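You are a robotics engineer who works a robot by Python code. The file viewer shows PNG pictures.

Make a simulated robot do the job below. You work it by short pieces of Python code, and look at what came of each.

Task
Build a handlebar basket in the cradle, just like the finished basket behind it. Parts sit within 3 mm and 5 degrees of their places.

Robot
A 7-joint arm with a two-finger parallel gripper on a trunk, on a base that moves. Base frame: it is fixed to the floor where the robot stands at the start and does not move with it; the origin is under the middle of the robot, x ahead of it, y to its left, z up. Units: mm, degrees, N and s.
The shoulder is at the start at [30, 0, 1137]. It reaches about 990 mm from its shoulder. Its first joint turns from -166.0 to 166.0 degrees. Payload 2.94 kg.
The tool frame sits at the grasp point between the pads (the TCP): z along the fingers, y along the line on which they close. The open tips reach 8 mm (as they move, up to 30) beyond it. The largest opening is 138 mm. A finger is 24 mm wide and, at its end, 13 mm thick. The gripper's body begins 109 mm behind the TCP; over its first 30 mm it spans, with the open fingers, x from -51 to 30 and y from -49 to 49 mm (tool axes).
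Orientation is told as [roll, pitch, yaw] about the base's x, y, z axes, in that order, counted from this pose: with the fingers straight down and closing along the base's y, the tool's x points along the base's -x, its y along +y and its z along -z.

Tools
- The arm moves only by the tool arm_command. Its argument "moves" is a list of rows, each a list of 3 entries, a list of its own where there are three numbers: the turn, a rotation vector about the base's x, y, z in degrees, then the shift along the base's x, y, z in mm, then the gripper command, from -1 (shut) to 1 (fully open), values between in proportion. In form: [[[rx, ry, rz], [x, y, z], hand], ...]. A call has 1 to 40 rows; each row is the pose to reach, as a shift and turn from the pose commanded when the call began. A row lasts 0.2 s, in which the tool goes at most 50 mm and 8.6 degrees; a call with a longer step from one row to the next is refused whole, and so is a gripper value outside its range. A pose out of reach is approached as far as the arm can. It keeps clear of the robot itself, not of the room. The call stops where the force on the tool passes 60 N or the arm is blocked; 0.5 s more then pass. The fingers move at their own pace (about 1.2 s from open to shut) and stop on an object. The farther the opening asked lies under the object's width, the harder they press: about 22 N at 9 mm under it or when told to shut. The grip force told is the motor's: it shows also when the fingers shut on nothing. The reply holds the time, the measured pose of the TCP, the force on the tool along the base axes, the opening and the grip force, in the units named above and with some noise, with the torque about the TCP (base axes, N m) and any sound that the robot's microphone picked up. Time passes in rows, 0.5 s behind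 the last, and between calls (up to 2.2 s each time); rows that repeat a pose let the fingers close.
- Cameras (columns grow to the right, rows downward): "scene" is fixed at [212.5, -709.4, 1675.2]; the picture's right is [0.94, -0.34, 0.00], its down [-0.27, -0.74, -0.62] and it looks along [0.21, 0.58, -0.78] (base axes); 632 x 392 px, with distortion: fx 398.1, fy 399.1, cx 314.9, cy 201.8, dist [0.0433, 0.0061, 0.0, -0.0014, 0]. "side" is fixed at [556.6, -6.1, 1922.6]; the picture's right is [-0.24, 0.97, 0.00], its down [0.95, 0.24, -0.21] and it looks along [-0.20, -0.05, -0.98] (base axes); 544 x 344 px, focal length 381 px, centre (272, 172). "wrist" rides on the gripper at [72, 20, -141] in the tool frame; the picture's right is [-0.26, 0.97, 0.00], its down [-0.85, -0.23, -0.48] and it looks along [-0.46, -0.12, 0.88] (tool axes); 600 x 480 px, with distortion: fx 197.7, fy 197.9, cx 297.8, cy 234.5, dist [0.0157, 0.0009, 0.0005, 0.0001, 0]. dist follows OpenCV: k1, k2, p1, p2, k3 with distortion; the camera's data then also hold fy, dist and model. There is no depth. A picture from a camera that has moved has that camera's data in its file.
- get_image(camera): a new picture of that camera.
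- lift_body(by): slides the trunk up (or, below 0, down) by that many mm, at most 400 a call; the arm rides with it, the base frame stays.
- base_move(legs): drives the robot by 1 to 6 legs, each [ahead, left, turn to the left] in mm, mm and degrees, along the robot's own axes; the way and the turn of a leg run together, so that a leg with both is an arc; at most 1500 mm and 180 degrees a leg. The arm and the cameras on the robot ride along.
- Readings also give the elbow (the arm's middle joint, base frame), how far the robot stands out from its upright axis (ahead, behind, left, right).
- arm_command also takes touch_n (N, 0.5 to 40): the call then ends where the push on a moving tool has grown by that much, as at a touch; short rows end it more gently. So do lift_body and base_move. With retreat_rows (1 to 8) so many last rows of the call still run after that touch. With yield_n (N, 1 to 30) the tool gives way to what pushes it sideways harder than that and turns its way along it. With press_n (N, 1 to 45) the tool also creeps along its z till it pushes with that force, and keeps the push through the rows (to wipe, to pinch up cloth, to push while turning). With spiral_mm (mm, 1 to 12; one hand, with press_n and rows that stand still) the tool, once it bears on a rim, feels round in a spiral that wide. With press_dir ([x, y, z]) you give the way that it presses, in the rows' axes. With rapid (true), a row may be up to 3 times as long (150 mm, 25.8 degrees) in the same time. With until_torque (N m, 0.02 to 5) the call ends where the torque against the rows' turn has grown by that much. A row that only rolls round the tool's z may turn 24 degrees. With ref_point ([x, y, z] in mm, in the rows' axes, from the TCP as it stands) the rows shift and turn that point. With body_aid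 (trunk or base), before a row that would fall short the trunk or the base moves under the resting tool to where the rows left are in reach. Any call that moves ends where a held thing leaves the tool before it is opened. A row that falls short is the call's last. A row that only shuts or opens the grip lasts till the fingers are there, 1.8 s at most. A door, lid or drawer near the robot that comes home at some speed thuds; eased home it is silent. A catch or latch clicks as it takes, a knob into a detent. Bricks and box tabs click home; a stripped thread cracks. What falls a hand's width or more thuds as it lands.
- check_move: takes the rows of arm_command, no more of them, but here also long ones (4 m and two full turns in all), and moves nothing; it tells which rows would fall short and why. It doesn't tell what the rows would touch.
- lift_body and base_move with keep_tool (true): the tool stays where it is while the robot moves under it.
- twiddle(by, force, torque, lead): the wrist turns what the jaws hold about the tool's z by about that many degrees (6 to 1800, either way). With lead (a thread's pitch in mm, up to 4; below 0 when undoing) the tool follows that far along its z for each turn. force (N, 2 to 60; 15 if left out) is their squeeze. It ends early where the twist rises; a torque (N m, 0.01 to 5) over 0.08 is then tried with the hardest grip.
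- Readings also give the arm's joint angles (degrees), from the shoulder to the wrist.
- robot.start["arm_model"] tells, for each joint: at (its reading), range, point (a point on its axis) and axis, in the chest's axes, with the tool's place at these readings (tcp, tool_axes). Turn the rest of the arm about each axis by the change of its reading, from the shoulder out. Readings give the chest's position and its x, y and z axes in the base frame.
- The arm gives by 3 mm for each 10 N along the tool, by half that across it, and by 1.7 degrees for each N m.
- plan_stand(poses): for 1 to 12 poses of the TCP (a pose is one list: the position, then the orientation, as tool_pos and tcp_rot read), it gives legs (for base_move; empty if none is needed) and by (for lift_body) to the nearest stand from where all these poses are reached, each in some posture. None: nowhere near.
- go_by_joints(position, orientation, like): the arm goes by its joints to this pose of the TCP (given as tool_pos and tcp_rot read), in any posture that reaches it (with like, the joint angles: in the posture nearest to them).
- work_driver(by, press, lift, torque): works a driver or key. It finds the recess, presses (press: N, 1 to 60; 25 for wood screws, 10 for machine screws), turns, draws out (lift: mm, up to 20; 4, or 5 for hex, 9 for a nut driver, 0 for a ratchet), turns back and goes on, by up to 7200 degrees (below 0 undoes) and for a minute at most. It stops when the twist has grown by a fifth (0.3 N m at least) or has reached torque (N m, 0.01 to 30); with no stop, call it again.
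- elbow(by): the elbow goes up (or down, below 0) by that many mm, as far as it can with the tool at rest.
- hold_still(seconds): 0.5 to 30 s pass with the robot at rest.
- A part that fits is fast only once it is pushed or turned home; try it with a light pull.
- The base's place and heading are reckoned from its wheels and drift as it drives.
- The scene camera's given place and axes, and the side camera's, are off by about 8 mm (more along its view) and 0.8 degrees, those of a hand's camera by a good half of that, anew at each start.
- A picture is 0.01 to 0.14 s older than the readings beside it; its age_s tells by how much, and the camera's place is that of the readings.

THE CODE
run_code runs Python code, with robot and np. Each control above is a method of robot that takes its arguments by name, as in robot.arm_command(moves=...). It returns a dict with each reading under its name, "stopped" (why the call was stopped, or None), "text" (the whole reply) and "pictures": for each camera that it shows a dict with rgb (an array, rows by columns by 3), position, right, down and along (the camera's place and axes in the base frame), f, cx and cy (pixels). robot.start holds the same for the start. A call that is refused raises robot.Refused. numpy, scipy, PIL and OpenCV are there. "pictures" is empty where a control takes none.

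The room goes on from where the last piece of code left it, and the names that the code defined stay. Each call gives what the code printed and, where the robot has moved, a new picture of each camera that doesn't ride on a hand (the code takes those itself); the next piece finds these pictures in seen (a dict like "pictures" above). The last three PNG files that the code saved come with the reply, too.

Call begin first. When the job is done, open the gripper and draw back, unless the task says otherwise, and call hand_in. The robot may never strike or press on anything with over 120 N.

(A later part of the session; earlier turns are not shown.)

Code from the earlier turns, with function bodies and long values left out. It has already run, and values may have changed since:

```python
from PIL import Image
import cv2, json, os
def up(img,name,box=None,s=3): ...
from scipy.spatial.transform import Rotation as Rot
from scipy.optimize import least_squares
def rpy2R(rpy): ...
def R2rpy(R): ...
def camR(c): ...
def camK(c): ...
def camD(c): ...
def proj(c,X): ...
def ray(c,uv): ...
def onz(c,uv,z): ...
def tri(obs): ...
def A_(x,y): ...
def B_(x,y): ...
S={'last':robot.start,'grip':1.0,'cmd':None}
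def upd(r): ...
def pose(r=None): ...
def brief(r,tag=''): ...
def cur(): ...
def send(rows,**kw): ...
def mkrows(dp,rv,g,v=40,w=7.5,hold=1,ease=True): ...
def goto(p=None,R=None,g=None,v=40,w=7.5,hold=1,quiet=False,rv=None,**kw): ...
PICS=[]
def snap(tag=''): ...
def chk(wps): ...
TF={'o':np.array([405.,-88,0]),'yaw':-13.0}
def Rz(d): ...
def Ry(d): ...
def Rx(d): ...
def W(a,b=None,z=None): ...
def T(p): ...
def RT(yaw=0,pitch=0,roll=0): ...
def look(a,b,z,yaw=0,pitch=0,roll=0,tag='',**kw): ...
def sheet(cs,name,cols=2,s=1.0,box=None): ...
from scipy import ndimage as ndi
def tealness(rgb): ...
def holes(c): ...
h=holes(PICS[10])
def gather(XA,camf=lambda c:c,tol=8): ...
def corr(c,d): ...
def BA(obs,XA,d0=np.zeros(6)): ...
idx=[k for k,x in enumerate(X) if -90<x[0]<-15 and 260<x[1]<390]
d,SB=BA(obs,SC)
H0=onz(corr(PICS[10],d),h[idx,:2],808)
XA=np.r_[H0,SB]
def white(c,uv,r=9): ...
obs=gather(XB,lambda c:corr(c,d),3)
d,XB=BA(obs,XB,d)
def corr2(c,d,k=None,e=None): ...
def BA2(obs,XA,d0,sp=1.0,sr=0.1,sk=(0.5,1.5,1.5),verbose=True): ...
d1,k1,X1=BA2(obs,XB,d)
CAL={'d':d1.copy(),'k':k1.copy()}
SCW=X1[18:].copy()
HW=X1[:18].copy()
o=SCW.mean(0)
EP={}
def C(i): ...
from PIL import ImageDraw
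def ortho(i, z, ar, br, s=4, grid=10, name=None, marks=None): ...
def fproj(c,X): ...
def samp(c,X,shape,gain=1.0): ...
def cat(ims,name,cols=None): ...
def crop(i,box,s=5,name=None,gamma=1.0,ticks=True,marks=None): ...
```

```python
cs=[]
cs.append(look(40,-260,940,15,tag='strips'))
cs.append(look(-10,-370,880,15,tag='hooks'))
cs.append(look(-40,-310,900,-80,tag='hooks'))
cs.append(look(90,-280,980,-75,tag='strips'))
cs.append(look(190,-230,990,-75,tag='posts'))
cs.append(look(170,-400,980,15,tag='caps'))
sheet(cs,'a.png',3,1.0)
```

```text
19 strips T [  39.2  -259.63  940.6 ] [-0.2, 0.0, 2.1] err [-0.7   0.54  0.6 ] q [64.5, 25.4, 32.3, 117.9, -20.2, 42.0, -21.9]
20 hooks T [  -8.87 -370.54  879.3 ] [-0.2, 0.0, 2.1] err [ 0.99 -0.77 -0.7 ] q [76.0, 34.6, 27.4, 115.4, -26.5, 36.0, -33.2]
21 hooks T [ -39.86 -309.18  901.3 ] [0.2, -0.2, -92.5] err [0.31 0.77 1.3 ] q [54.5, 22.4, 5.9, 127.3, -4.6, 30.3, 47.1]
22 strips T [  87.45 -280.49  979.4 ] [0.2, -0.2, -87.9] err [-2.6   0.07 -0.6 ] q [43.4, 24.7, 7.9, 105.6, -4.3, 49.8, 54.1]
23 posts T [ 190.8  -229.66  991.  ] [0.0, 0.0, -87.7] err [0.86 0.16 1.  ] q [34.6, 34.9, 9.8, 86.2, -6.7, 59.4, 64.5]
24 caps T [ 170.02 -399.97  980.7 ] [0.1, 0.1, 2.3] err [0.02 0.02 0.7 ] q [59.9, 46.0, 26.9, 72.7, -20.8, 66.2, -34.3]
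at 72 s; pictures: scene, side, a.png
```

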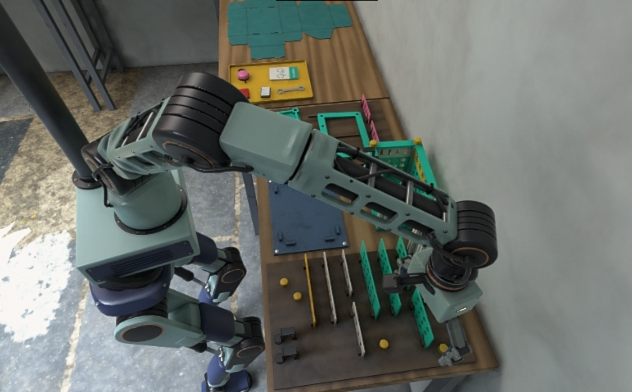

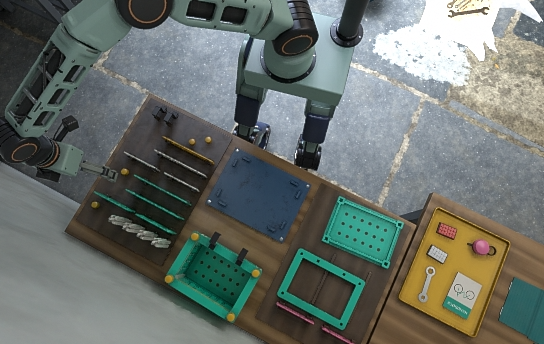

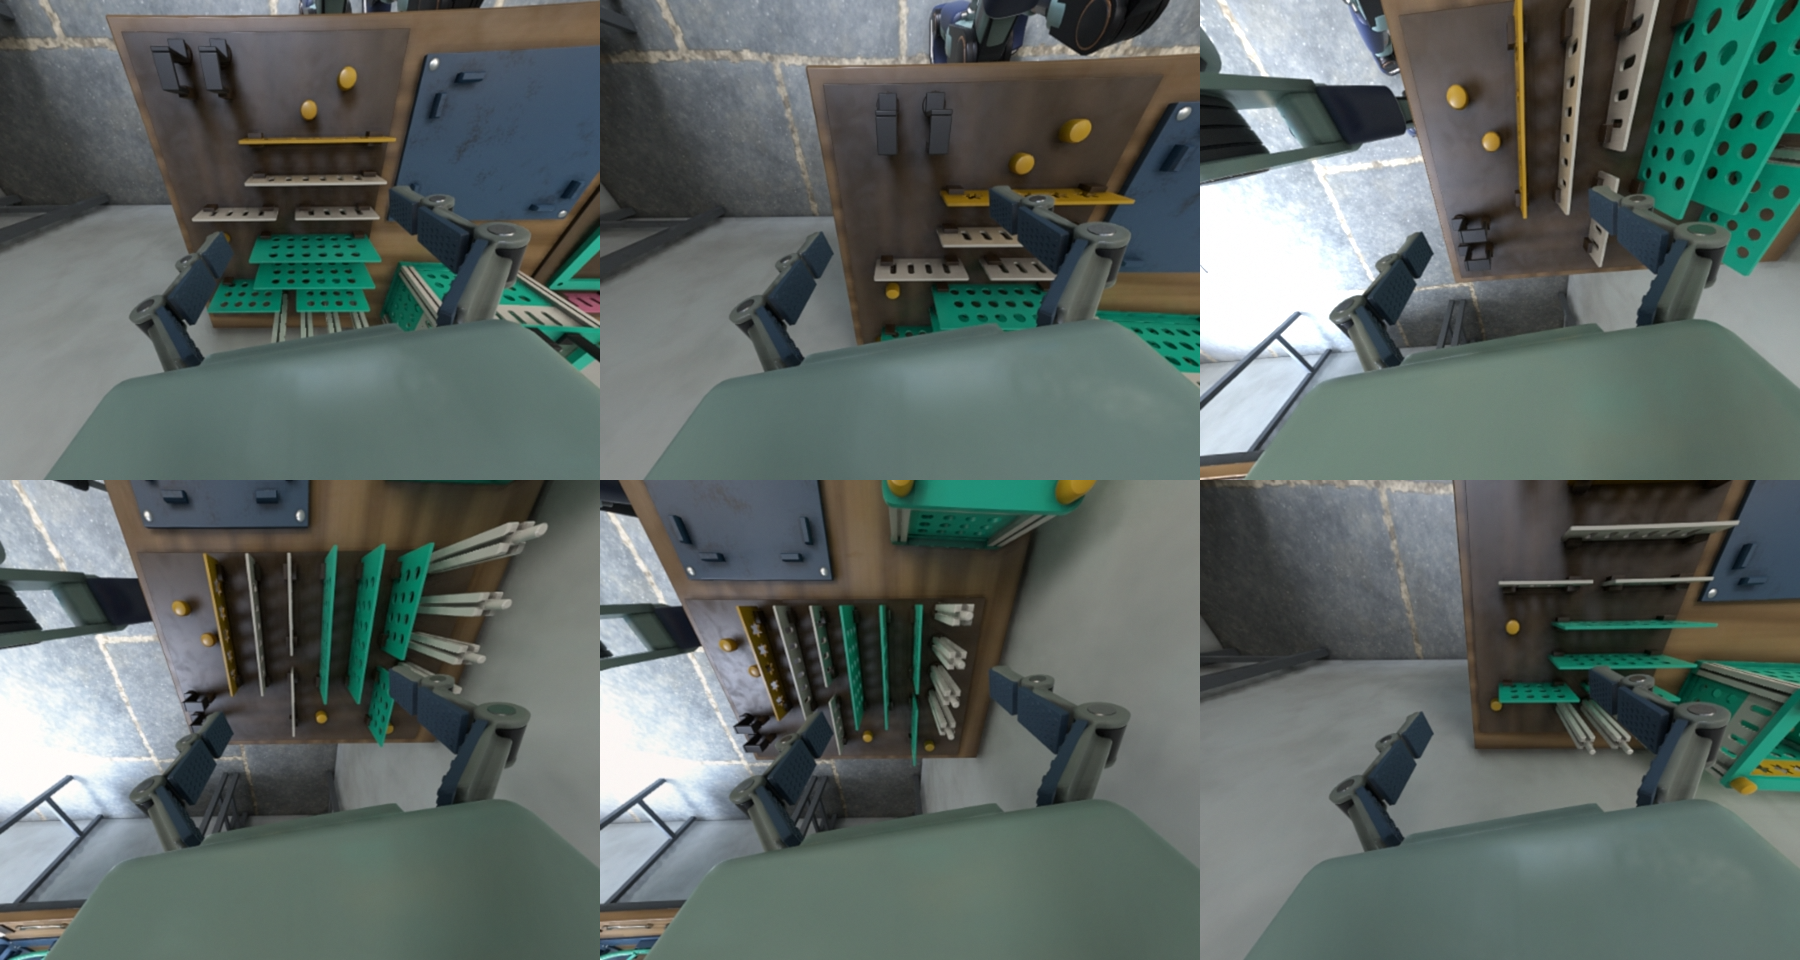

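```python
def locfix(i,verbose=True):
    # small per-picture shift from cradle screws / floor holes
    c=PICS[i]; EP.pop(i,None); cc=C(i); Xs=[];U=[]
    uv=fproj(cc,SCW)
    for j in range(4):
        w=white(c,uv[j],10) if np.isfinite(uv[j]).all() and abs(uv[j]).max()<700 else None
        if w is not None and np.linalg.norm(w-uv[j])<3: Xs.append(SCW[j]);U.append(w)
    if HW is not None:
        hh=holes(c); uv=fproj(cc,HW)
        for j in range(len(HW)):
            if len(hh):
                dd=np.linalg.norm(hh[:,:2]-uv[j],axis=1);k=dd.argmin()
                if dd[k]<2.5 and hh[k,2]>15: Xs.append(HW[j]);U.append(hh[k,:2])
    if not Xs: return None
    Xs=np.array(Xs);U=np.array(U)
    def res(e):
        return np.r_[((fproj(corr2(c,CAL['d'],CAL['k'],e),Xs)-U)/0.25).ravel(),e[:3]/0.7,e[3:]/0.06]
    s=least_squares(res,np.zeros(6),loss='soft_l1',f_scale=2); EP[i]=s.x
    if verbose: print(i,len(Xs),s.x)
    return s.x
for i in range(1,len(PICS)): locfix(i,i>18)
def sweep(ids,ar,br,zs,ch=None):
    out=[]
    for z in zs:
        ims=[np.array(ortho(i,z,ar,br,3,0)).astype(float) for i in ids]
        ims=[(m[...,1] if ch is None else ch(m)) for m in ims]
        ims=[(m-m.mean())/m.std() for m in ims]
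        out.append(np.mean([(ims[a]*ims[b]).mean() for a in range(len(ims)) for b in range(a)]))
    k=int(np.argmax(out)); return zs[k],out[k]
print(T(HW).mean(0))
cat([ortho(i,821,(-120,40),(210,430),4) for i in (9,10,11,8)],'a.png',2)
cat([ortho(i,815,(-100,100),(-130,130),3.5) for i in (2,3,4,7)],'b.png',2)
```

```text
19 2 [-0.58 -0.23 -1.12 -0.07  0.04 -0.02]
20 1 [-0.08 -0.56 -0.7  -0.03 -0.    0.  ]
22 2 [ 0.04  0.83  0.48  0.03  0.01 -0.01]
23 2 [ 0.26  0.5   1.    0.03  0.03 -0.04]
24 1 [-0.74  0.03 -0.08 -0.    0.01  0.03]
[-38.12 318.02 809.51]
at 72 s; pictures: a.png, b.png
```

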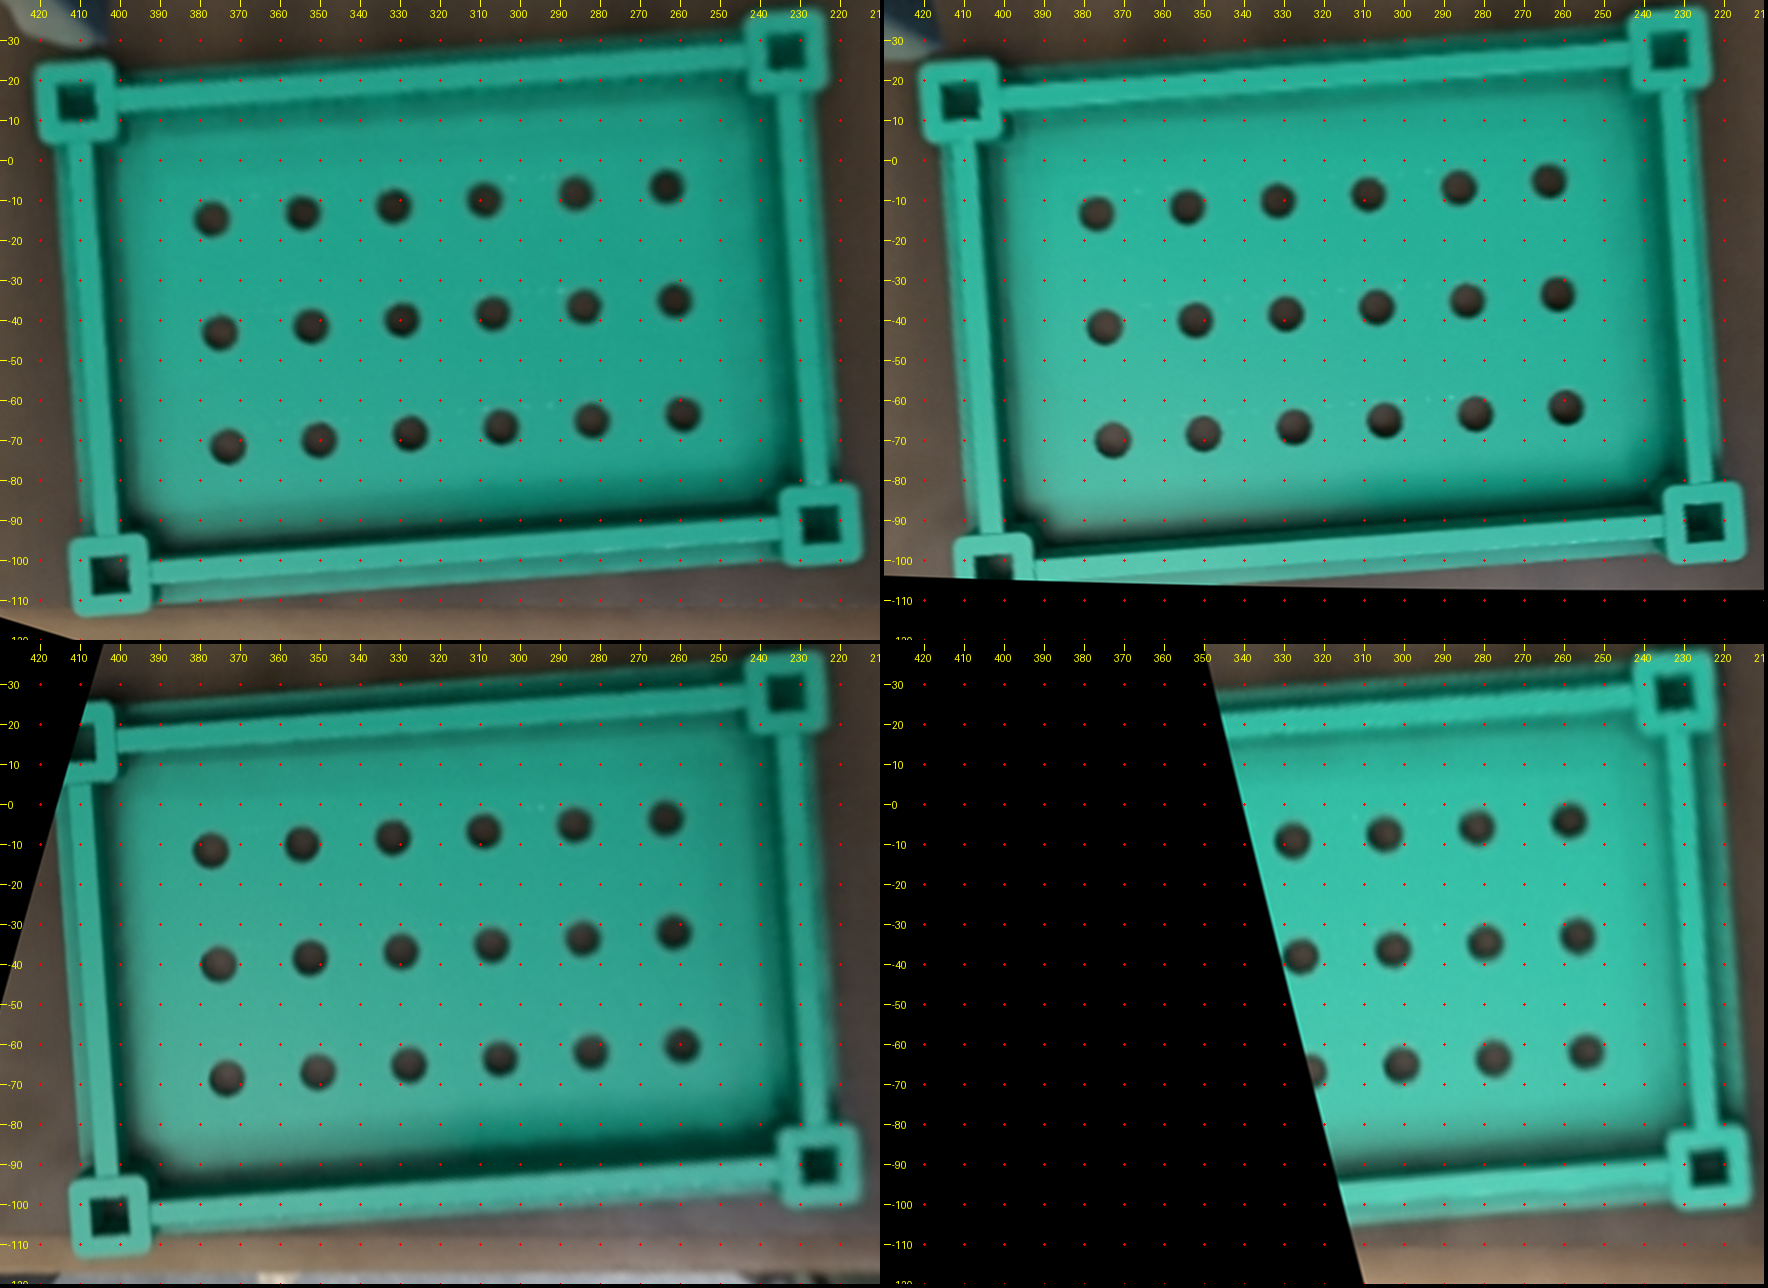

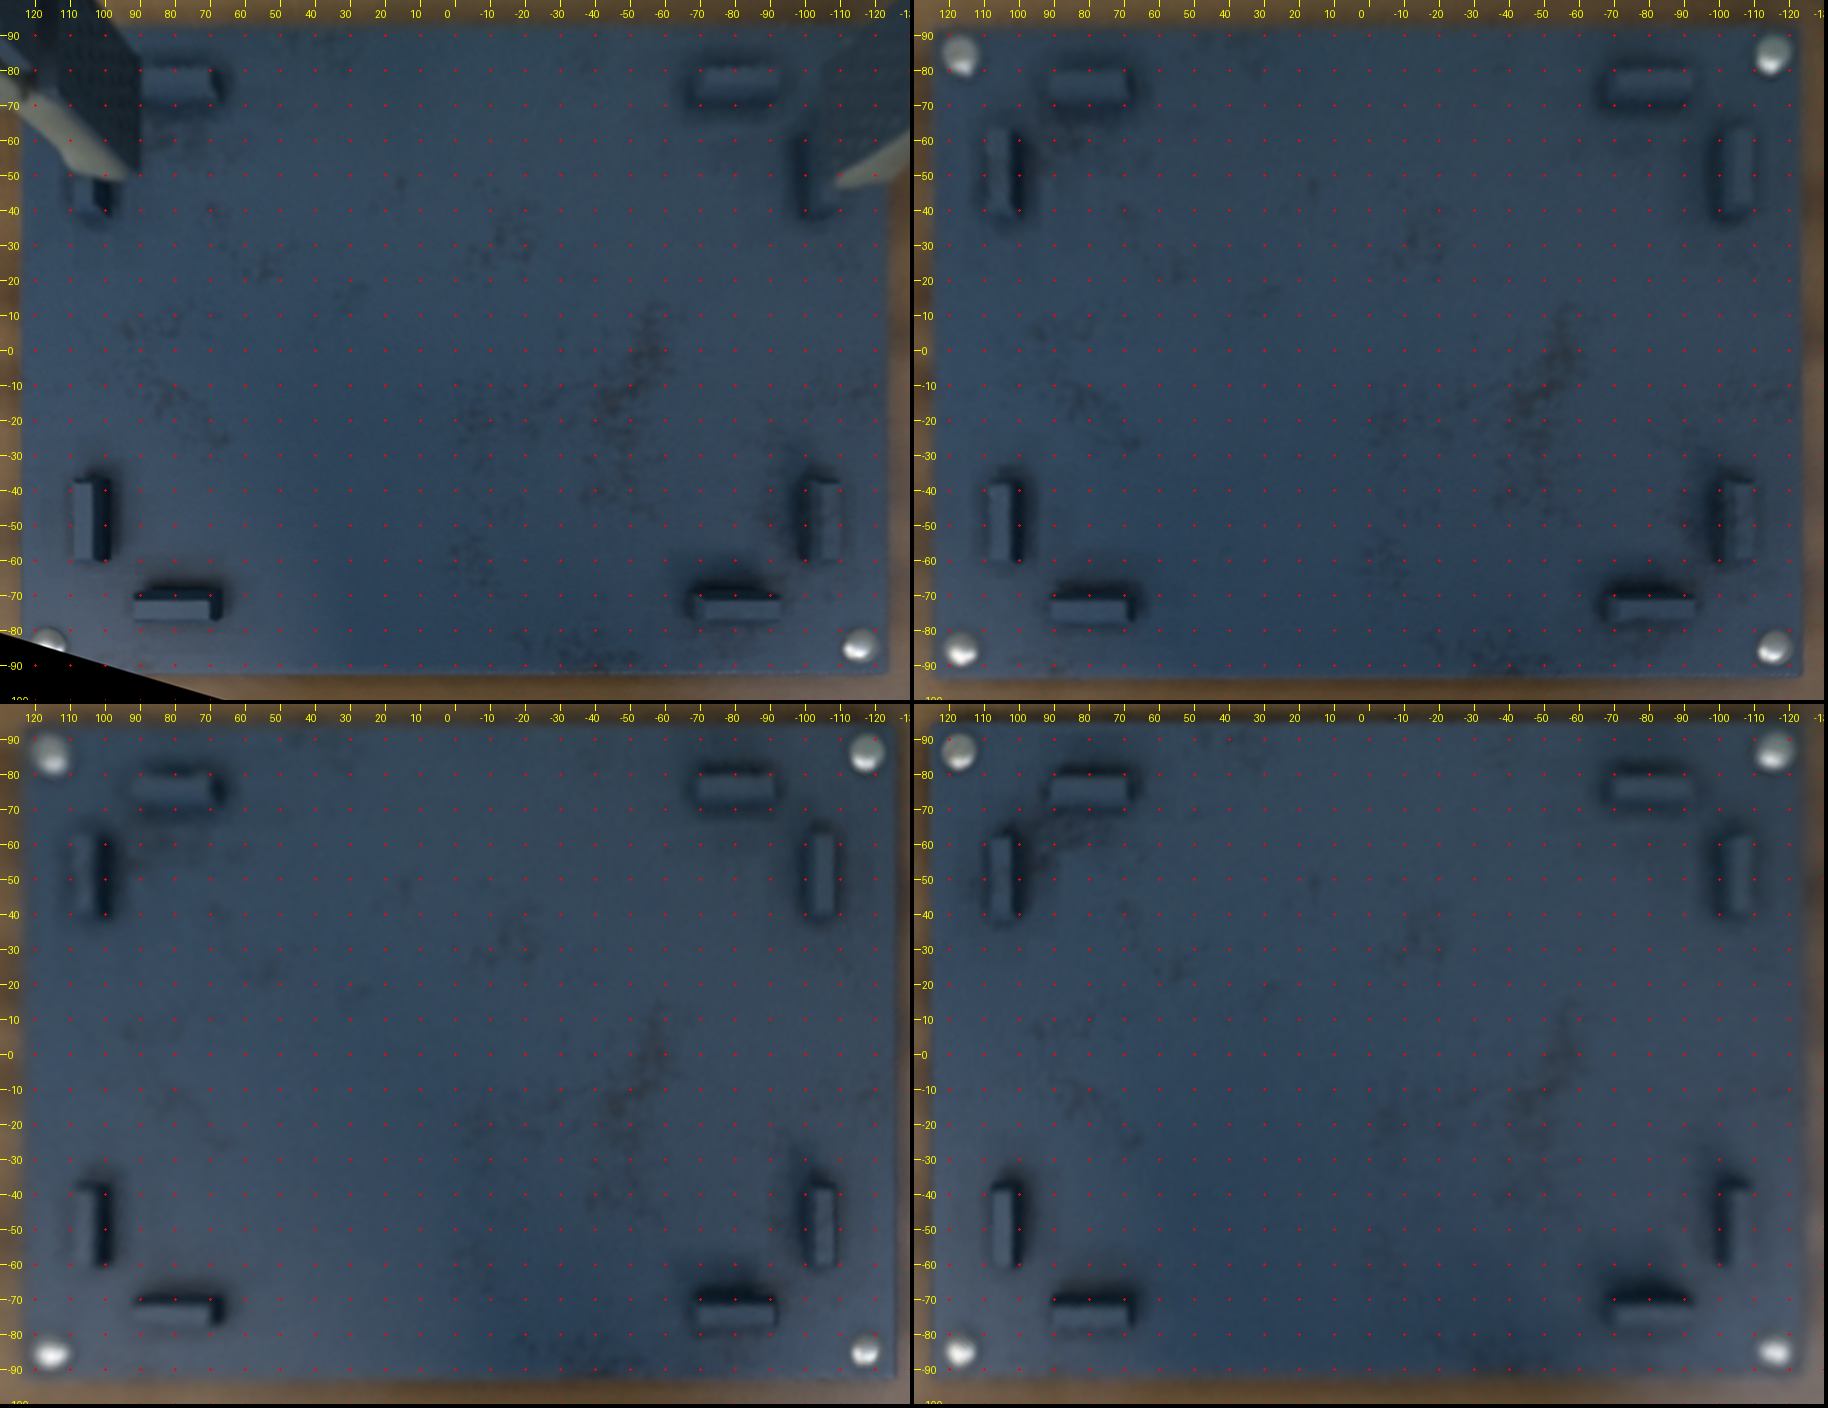

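```python
zs=np.arange(805,830,0.5)
for nm,ar,br,ids in [('fr',(14,40),(221,247),(9,10,11,8)),('nr',(-104,-78),(212,238),(9,10,11,8)),('fl',(2,28),(398,424),(9,10)),('nl',(-116,-90),(390,416),(9,11))]:
    print(nm,sweep(ids,ar,br,zs))
for nm,ar,br in [('n1',(-82,-64),(64,96)),('n2',(-82,-64),(-96,-64)),('l',(-64,-32),(96,114)),('r',(-64,-32),(-114,-96)),('f1',(66,84),(64,96)),('f2',(66,84),(-96,-64)),('plate',(-30,20),(-70,-30))]:
    print(nm,sweep((1,2,3,4,7,6) if nm not in('f1',) else (1,3,4,7),ar,br,np.arange(800,825,0.5)))
def meanortho(ids,z,ar,br,s=6,gain=1):
    m=np.mean([np.array(ortho(i,z,ar,br,s,0)).astype(float) for i in ids],0)
    return m
cat([ortho(i,813,(-100,100),(-130,130),3.5) for i in (14,15,16,6)],'b.png',2)
```

```text
fr (np.float64(818.5), np.float64(0.9719979020447264))
nr (np.float64(818.5), np.float64(0.9677379762386402))
fl (np.float64(818.5), np.float64(0.987261591569253))
nl (np.float64(819.0), np.float64(0.9800042578940403))
n1 (np.float64(817.5), np.float64(0.961923210271101))
n2 (np.float64(817.0), np.float64(0.9578804738907258))
l (np.float64(814.0), np.float64(0.853248170930842))
r (np.float64(817.5), np.float64(0.9149012909785014))
f1 (np.float64(817.0), np.float64(0.8690137147073425))
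f2 (np.float64(817.5), np.float64(0.842289788716479))
plate (np.float64(809.0), np.float64(0.9341748817333406))
at 72 s; pictures: b.png
```

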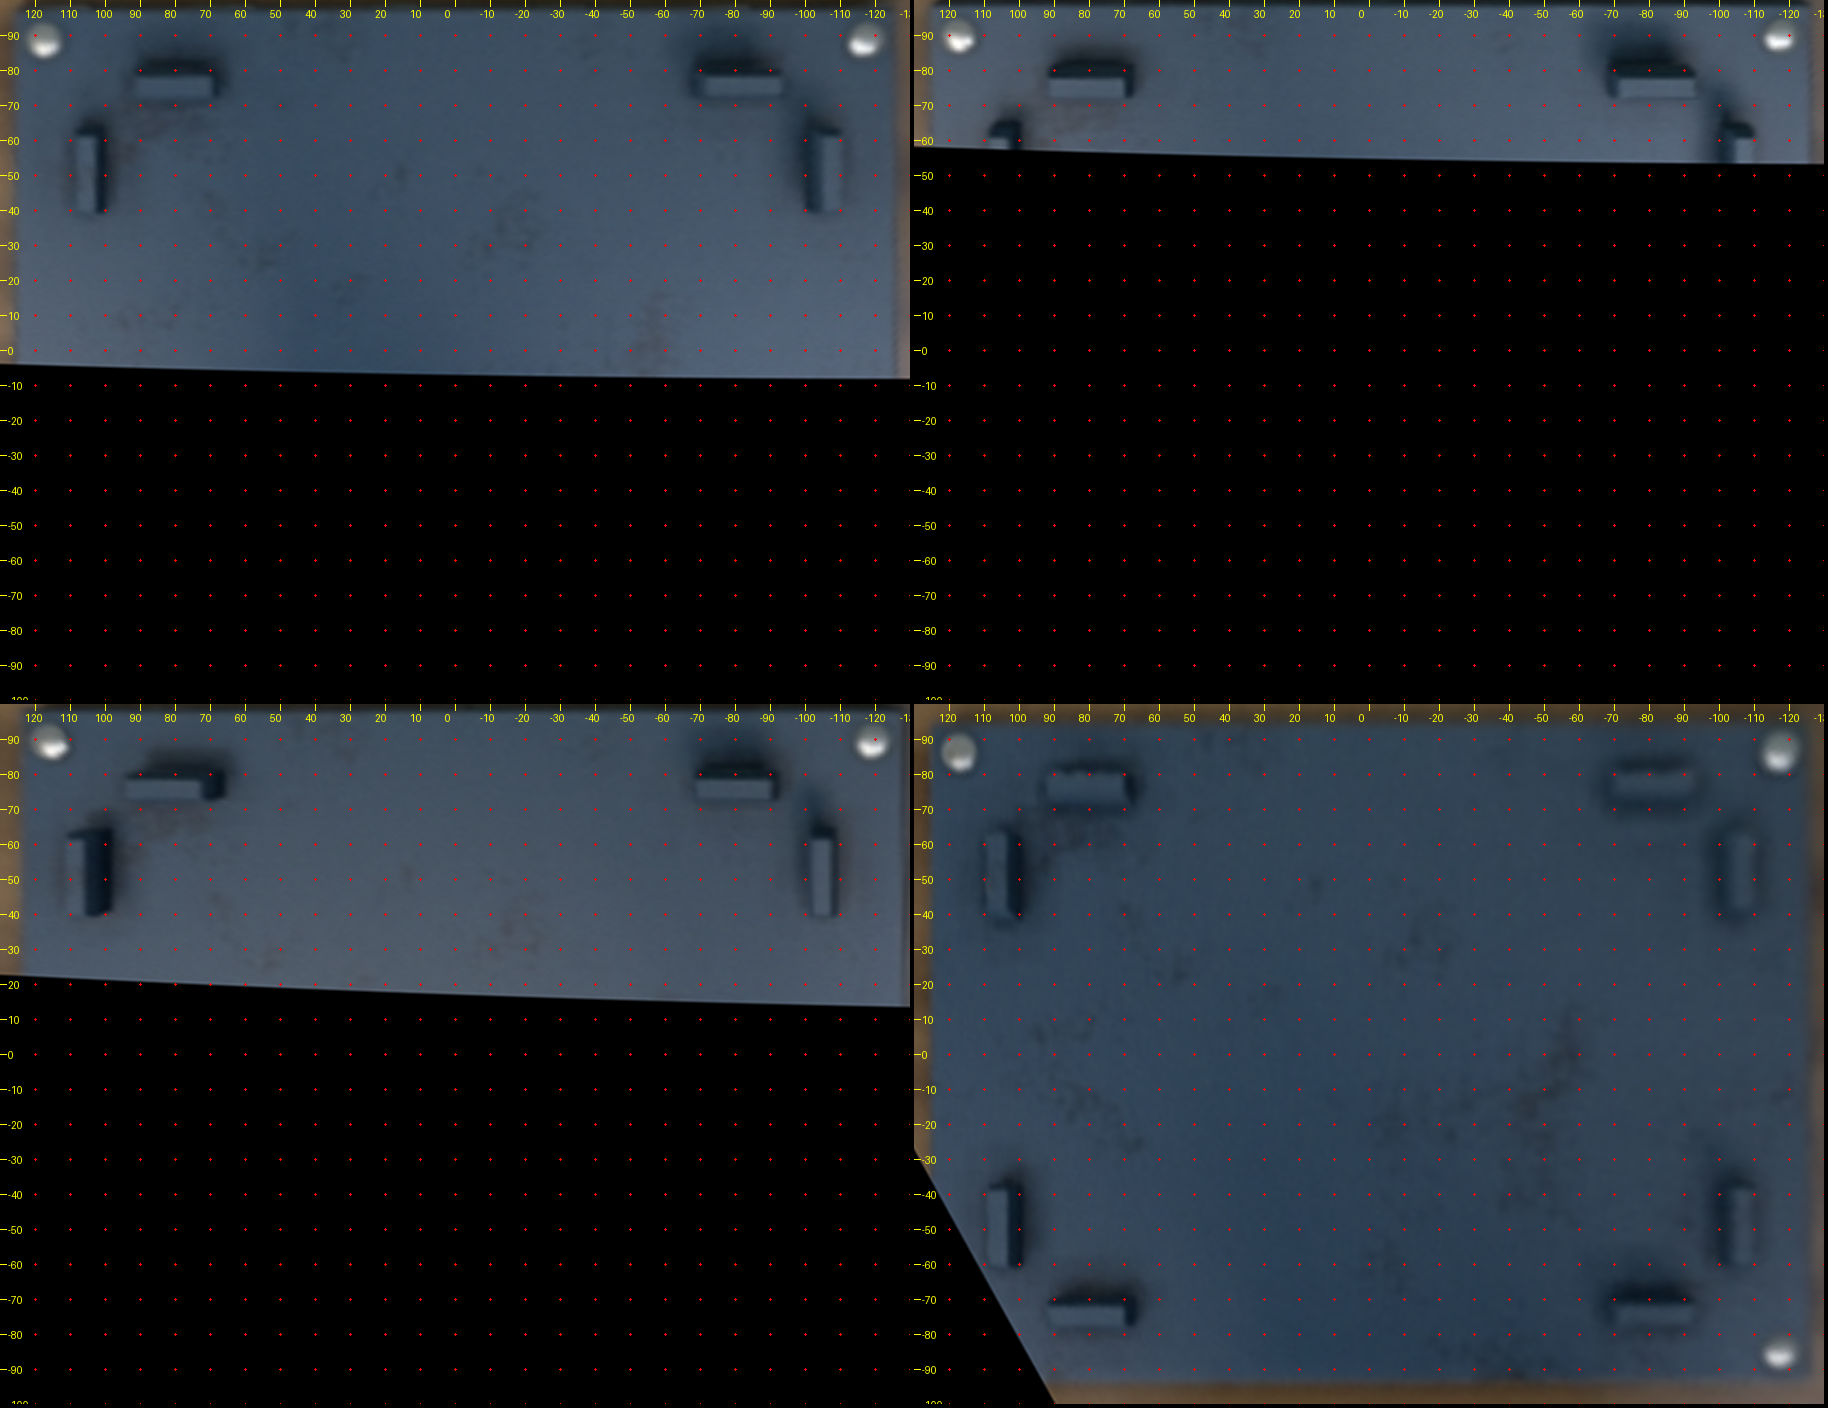

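```python
def darkcent(i,z,a,b,r=8,s=8,ch=1):
    m=np.array(ortho(i,z,(a-r,a+r),(b-r,b+r),s,0)).astype(float)[...,ch]
    ring=np.r_[m[4],m[-5],m[:,4],m[:,-5]]; hi=np.median(ring); lo=np.percentile(m,12)
    lab,n=ndi.label(m<(hi+lo)/2); l=lab[m.shape[0]//2,m.shape[1]//2]
    if l==0: return None
    yy,xx=np.nonzero(lab==l)
    return np.array([a+r-yy.mean()/s,b+r-xx.mean()/s,np.sqrt(len(yy))/s])
SK={}
for nm,a,b,ids in [('fr',28,233,(9,10,11,8)),('nr',-91,225,(9,10,11,8)),('fl',15,411,(9,10,13)),('nl',-104,403,(9,11))]:
    v=np.array([darkcent(i,818.5,a,b) for i in ids]); print(nm,v.round(1).tolist()); SK[nm]=v.mean(0)[:2]
print(np.linalg.norm(SK['fr']-SK['nr']),np.linalg.norm(SK['fl']-SK['nl']),np.linalg.norm(SK['fr']-SK['fl']),np.linalg.norm(SK['nr']-SK['nl']))
print(np.mean(list(SK.values()),0), np.degrees(np.arctan2(*( (SK['fl']-SK['fr'])+(SK['nl']-SK['nr']))[::1])))
ims=[ortho(i,817,ar,br,8,5) for i,ar,br in [(2,(-85,-30),(60,118)),(2,(-85,-30),(-118,-60)),(14,(30,85),(60,118)),(14,(30,85),(-118,-60)),(4,(-85,-30),(60,118)),(4,(-85,-30),(-118,-60)),(7,(30,85),(60,118)),(4,(30,85),(-118,-60))]]
ims=[Image.fromarray(np.clip(np.array(i)*1.8,0,255).astype(np.uint8)) for i in ims]
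cat(ims,'a.png',4)
cat([ortho(i,818.5,ar,br,12,5) for i,ar,br in [(9,(-120,-80),(380,420)),(10,(-110,-70),(205,245)),(10,(5,45),(213,253))]],'b.png',3)
```

```text
fr [[28.1, 232.6, 9.1], [28.1, 232.6, 9.3], [28.0, 232.6, 9.2], [28.1, 232.6, 9.0]]
nr [[-91.5, 223.9, 9.4], [-91.3, 223.9, 9.5], [-91.3, 224.2, 8.9], [-91.5, 223.9, 9.1]]
fl [[15.2, 412.0, 9.2], [15.3, 412.1, 9.3], [15.3, 411.9, 9.1]]
nl [[-104.3, 403.6, 9.4], [-104.3, 403.5, 9.4]]
119.80903834729735 119.8526075633639 179.86876964391107 180.03258153322432
[-38.08 318.02] -4.092921951302448
at 72 s; pictures: a.png, b.png
```

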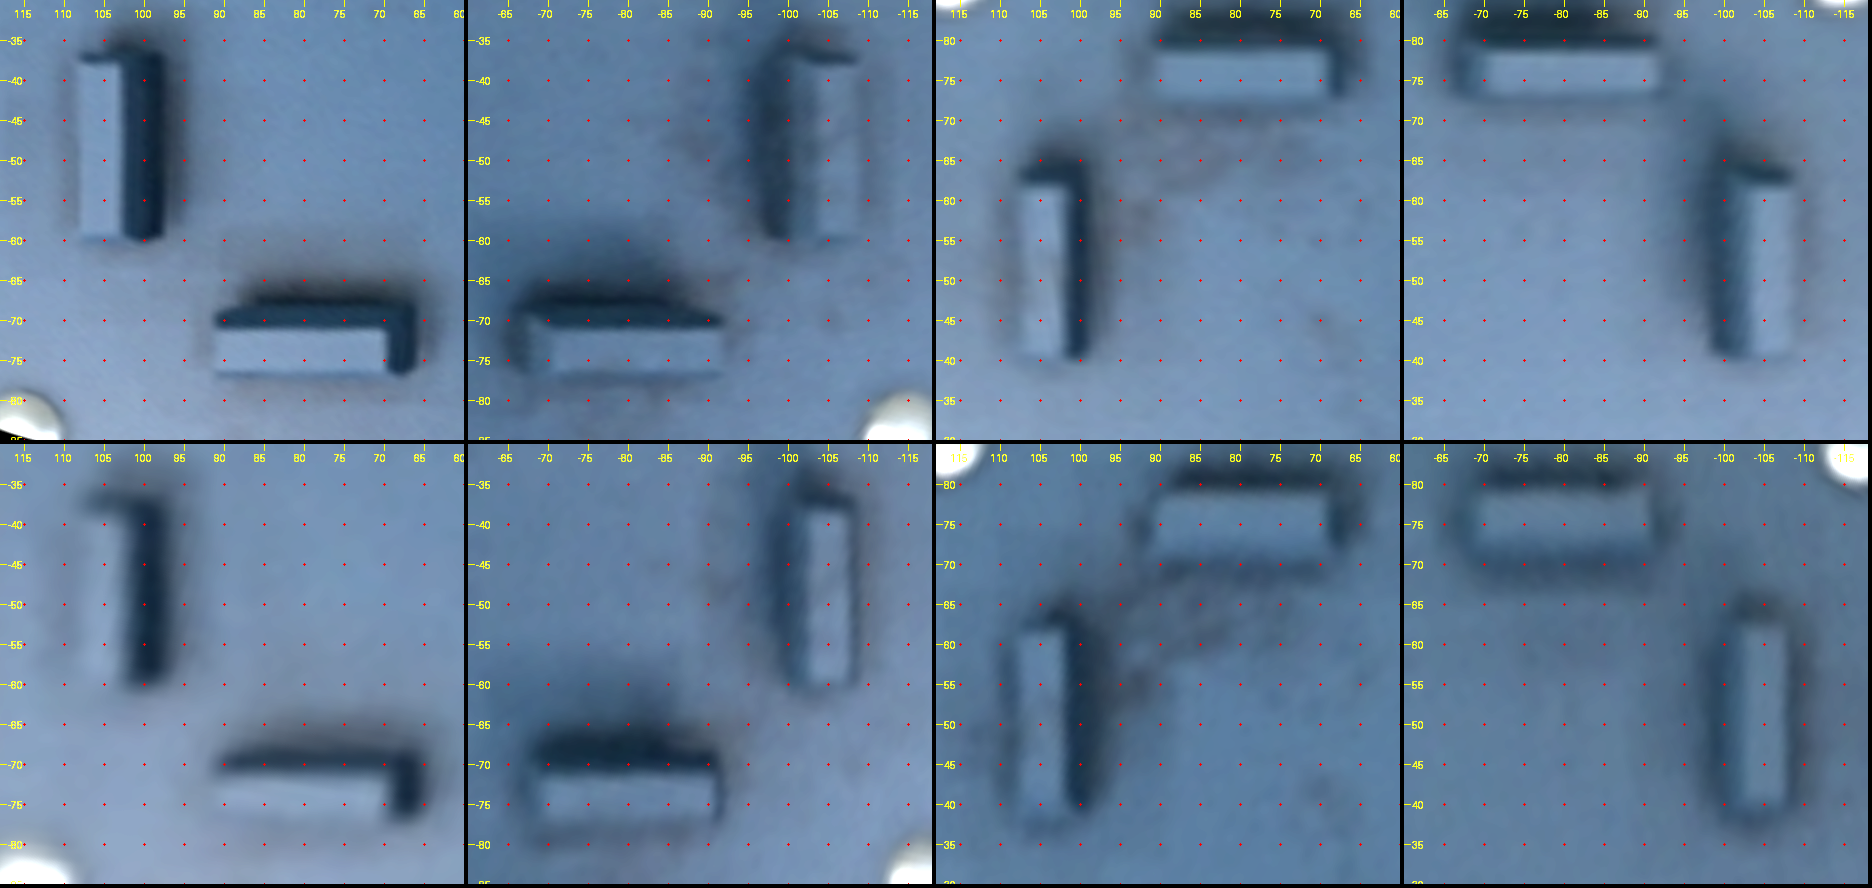

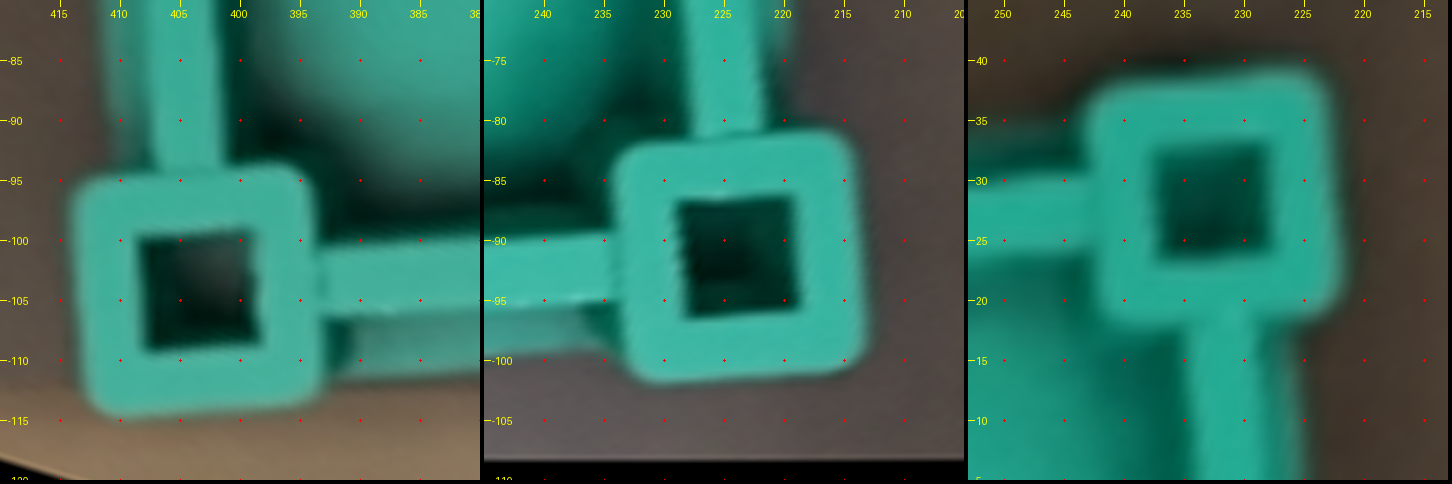

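```python
FLW=W(-38.08,318.02,818.5)
TF['o']=W(1.0,-0.3,0); print(TF,T(FLW))
def rel(da=0,db=0,dz=0): return Rz(TF['yaw'])@np.array([da,db,dz],float)
def tp(r=None):
    return T(pose(r)[0])
def trot(r=None):
    R=Rz(-TF['yaw'])@pose(r)[1]; return R2rpy(R)
def Ft(r=None,key='ft_force'):
    r=r or S['last']; return Rz(-TF['yaw'])@np.array(r[key],float)
def info(r,tag=''):
    s='%s T %s rot %s F %s M %s w %s g %s stop %s'%(tag,tp(r).round(1),trot(r).round(1),Ft(r,'mean force' if 'mean force' in r else 'ft_force').round(1),Ft(r,'wrist_torque'),r['width'],r['gripper_force'],r['stopped'])
    ex=[l for l in r['text'].split('\n') if not any(l.startswith(k) for k in ('t:','tool_pos','tcp_rot','ft_force','wrist_torque','width','gripper_force','joint angles','elbow','trunk travel','robot x','stands out','chest','joints allow','mean force','stopped'))]
    print(s,' | '.join(ex))
def still(s=0.5): return upd(robot.hold_still(seconds=s))
def gw(w): return float(np.clip(w/137.7*2-1,-1,1))
def grip(g,n=1,tag='grip'):
    r=send([[[0,0,0],[0,0,0],float(g)]]*n); info(r,tag); return r
def mv(a,b,z,R=None,g=None,tag='mv',show=True,**kw):
    r=goto(W(a,b,z),R,g,quiet=True,**kw)
    if show: info(r,tag)
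    return r
def line(dv,step=1.0,tag='line',g=None,show=True,hold=0,**kw):
    d=rel(*dv); n=int(np.ceil(np.linalg.norm(d)/step)); n=min(n,40-hold); g=S['grip'] if g is None else g
    rows=[[[0,0,0],list(map(float,d*k/n)),float(g)] for k in range(1,n+1)]
    r=send(rows+[rows[-1]]*hold,**kw)
    if show: info(r,tag)
    return r
mv(60,-250,1000,RT(0)); mv(0,0,980,RT(0)); mv(0,0,850,RT(0)); mv(0,0,828,RT(0),v=15)
r=line((0,0,-16),0.6,touch_n=3); print(r['text'])
info(still())
mv(0,0,850,RT(0))
```

```text
{'o': array([399.65, -83.74,   0.  ]), 'yaw': -12.48} [-39.08 318.32 818.5 ]
mv T [  59.7 -251.2 1000.6] rot [ 0.  -0.1 -0.1] F [-0.2  0.6  0.5] M [-0.04  0.01  0.  ] w 137.7 g 0.0 stop None 
mv T [ -0.7   0.3 982.9] rot [-0.1 -0.1 -0.1] F [ 0.6 -0.7 -0.3] M [-0.06  0.01 -0.01] w 137.7 g 0.0 stop None 
mv T [  0.5   1.6 850.4] rot [ 0.1 -0.1 -0.1] F [-0.3  0.2  0.5] M [ 0.01 -0.02  0.01] w 137.7 g 0.0 stop None 
mv T [  0.9   1.7 828. ] rot [ 0.1  0.  -0.1] F [ 0.2 -0.7  0.1] M [ 0.01  0.01 -0.02] w 137.7 g 0.0 stop None 
line T [  0.5   0.2 814.7] rot [ 0.1 -0.1 -0.1] F [-0.8  0.7 -0.4] M [0.01 0.01 0.01] w 137.7 g 0.5 stop stopped in row 22: the force on the tool changed by as much as was asked; the commanded pose now lies on the row's line, as far along as the tool got 
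t: 84.1
tool_pos: [400.2, -83.7, 814.7]
tcp_rot: [0.1, -0.1, -12.6]
ft_force: [-0.6, 0.9, -0.4]
wrist_torque: [0.01, 0.01, 0.01]
width: 137.7
gripper_force: 0.5
joint angles: [16.0, 35.4, 19.2, 131.5, -37.7, 18.2, 48.5]
elbow: [281.6, -145.7, 1410.9]
joints allow a turn about the tool's z of: [220.0, -250.0]
trunk travel left (down, up): [-358.0, 96.0]
robot x, y, heading: [21.5, -91.0, 0.1]
stands out: [434.0, 283.0, 283.0, 283.0]
chest position: [19.3, -90.8, 1136.6]
chest axes: [[1.0, -0.0023, 0.0], [0.0023, 1.0, 0.0], [0.0, 0.0, 1.0]]
stopped in row 22: the force on the tool changed by as much as was asked; the commanded pose now lies on the row's line, as far along as the tool got
 T [  0.5   0.2 814.7] rot [ 0.1 -0.1 -0.1] F [0.2 0.  0.5] M [ 0.   -0.02  0.01] w 137.7 g 0.1 stop None 
mv T [ -2.4  -0.1 850.9] rot [ 0.1 -0.1 -0. ] F [-0.2  0.3 -0.5] M [ 0.03 -0.02  0.03] w 137.7 g 0.1 stop None
at 85 s; pictures: scene, side
```

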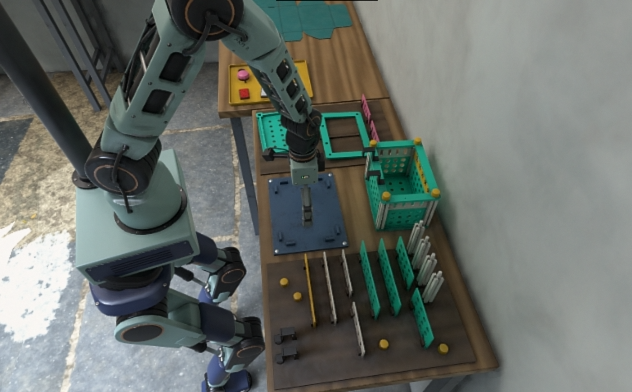

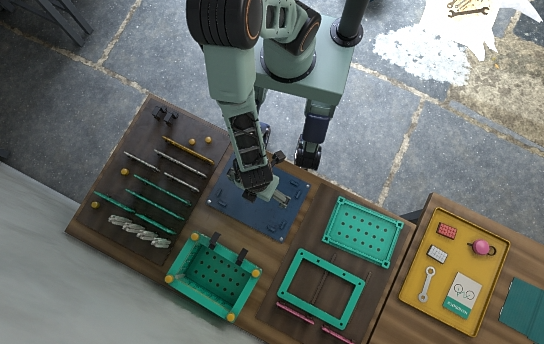

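```python
TIP=[(137.7,814.6)]
cs=[]
for w,z0 in ((120,826),(70,838),(20,843),(0,843)):
    mv(0,0,852,RT(0),show=False)
    grip(gw(w)); 
    mv(0,0,z0,RT(0),v=15,show=False)
    r=line((0,0,-14),0.5,touch_n=2.5)
    TIP.append((r['width'],r['tool_pos'][2]))
    cs.append(snap('touch'))
mv(0,0,860,RT(0))
print(TIP)
sheet(cs,'a.png',2,3,(150,100,480,350))
```

```text
grip T [ -1.2   2.1 854.4] rot [ 0.  -0.1 -0.1] F [ 0.3  0.1 -0.2] M [0.02 0.02 0.  ] w 120.1 g 0.0 stop None 
line T [  0.2  -0.3 824.2] rot [ 0.1 -0.1 -0.1] F [-0.4 -0.5  0.8] M [0.03 0.02 0.01] w 120.1 g 0.4 stop stopped in row 10: the force on the tool changed by as much as was asked; the commanded pose now lies on the row's line, as far along as the tool got 
grip T [ -1.3   1.3 852.4] rot [ 0.1 -0.1 -0.1] F [-0.3 -0.1 -0.3] M [0. 0. 0.] w 69.5 g 0.1 stop None 
line T [ -2.4   1.3 836.4] rot [ 0.1 -0.1 -0.1] F [ 0.8 -0.8  0.1] M [-0.01  0.01  0.01] w 69.5 g 0.0 stop stopped in row 5: the force on the tool changed by as much as was asked; the commanded pose now lies on the row's line, as far along as the tool got 
grip T [  0.2  -0.6 852.4] rot [-0.5  0.2  0.3] F [ 0.  -0.1  0.4] M [ 0.02 -0.05  0.  ] w 20.0 g 0.0 stop None 
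line T [  2.2   1.3 837. ] rot [-0.5  0.2  0.3] F [0.9 0.3 0.6] M [ 0.01 -0.04  0.02] w 20.0 g 0.2 stop stopped in row 15: the force on the tool changed by as much as was asked; the commanded pose now lies on the row's line, as far along as the tool got 
grip T [ -1.2  -3.1 850.9] rot [ 0.1  0.1 -0.2] F [-0.  -0.2  0.2] M [-0.03  0.03  0.03] w 0.0 g 16.6 stop None 
line T [ -0.4  -2.2 833.4] rot [ 0.1  0.1 -0.2] F [-0.8 -0.2  0.4] M [ 0.03 -0.    0.02] w 0.0 g 16.4 stop stopped in row 17: the force on the tool changed by as much as was asked; the commanded pose now lies on the row's line, as far along as the tool got 
mv T [ -0.2  -0.2 860.3] rot [0.  0.  0.3] F [ 0.2 -0.2 -0.2] M [-0.03  0.02 -0.06] w 0.0 g 16.3 stop None 
[(137.7, 814.6), (120.1, 824.2), (69.5, 836.4), (20.0, 837.0), (0.0, 833.4)]
at 106 s; pictures: scene, side, a.png
```

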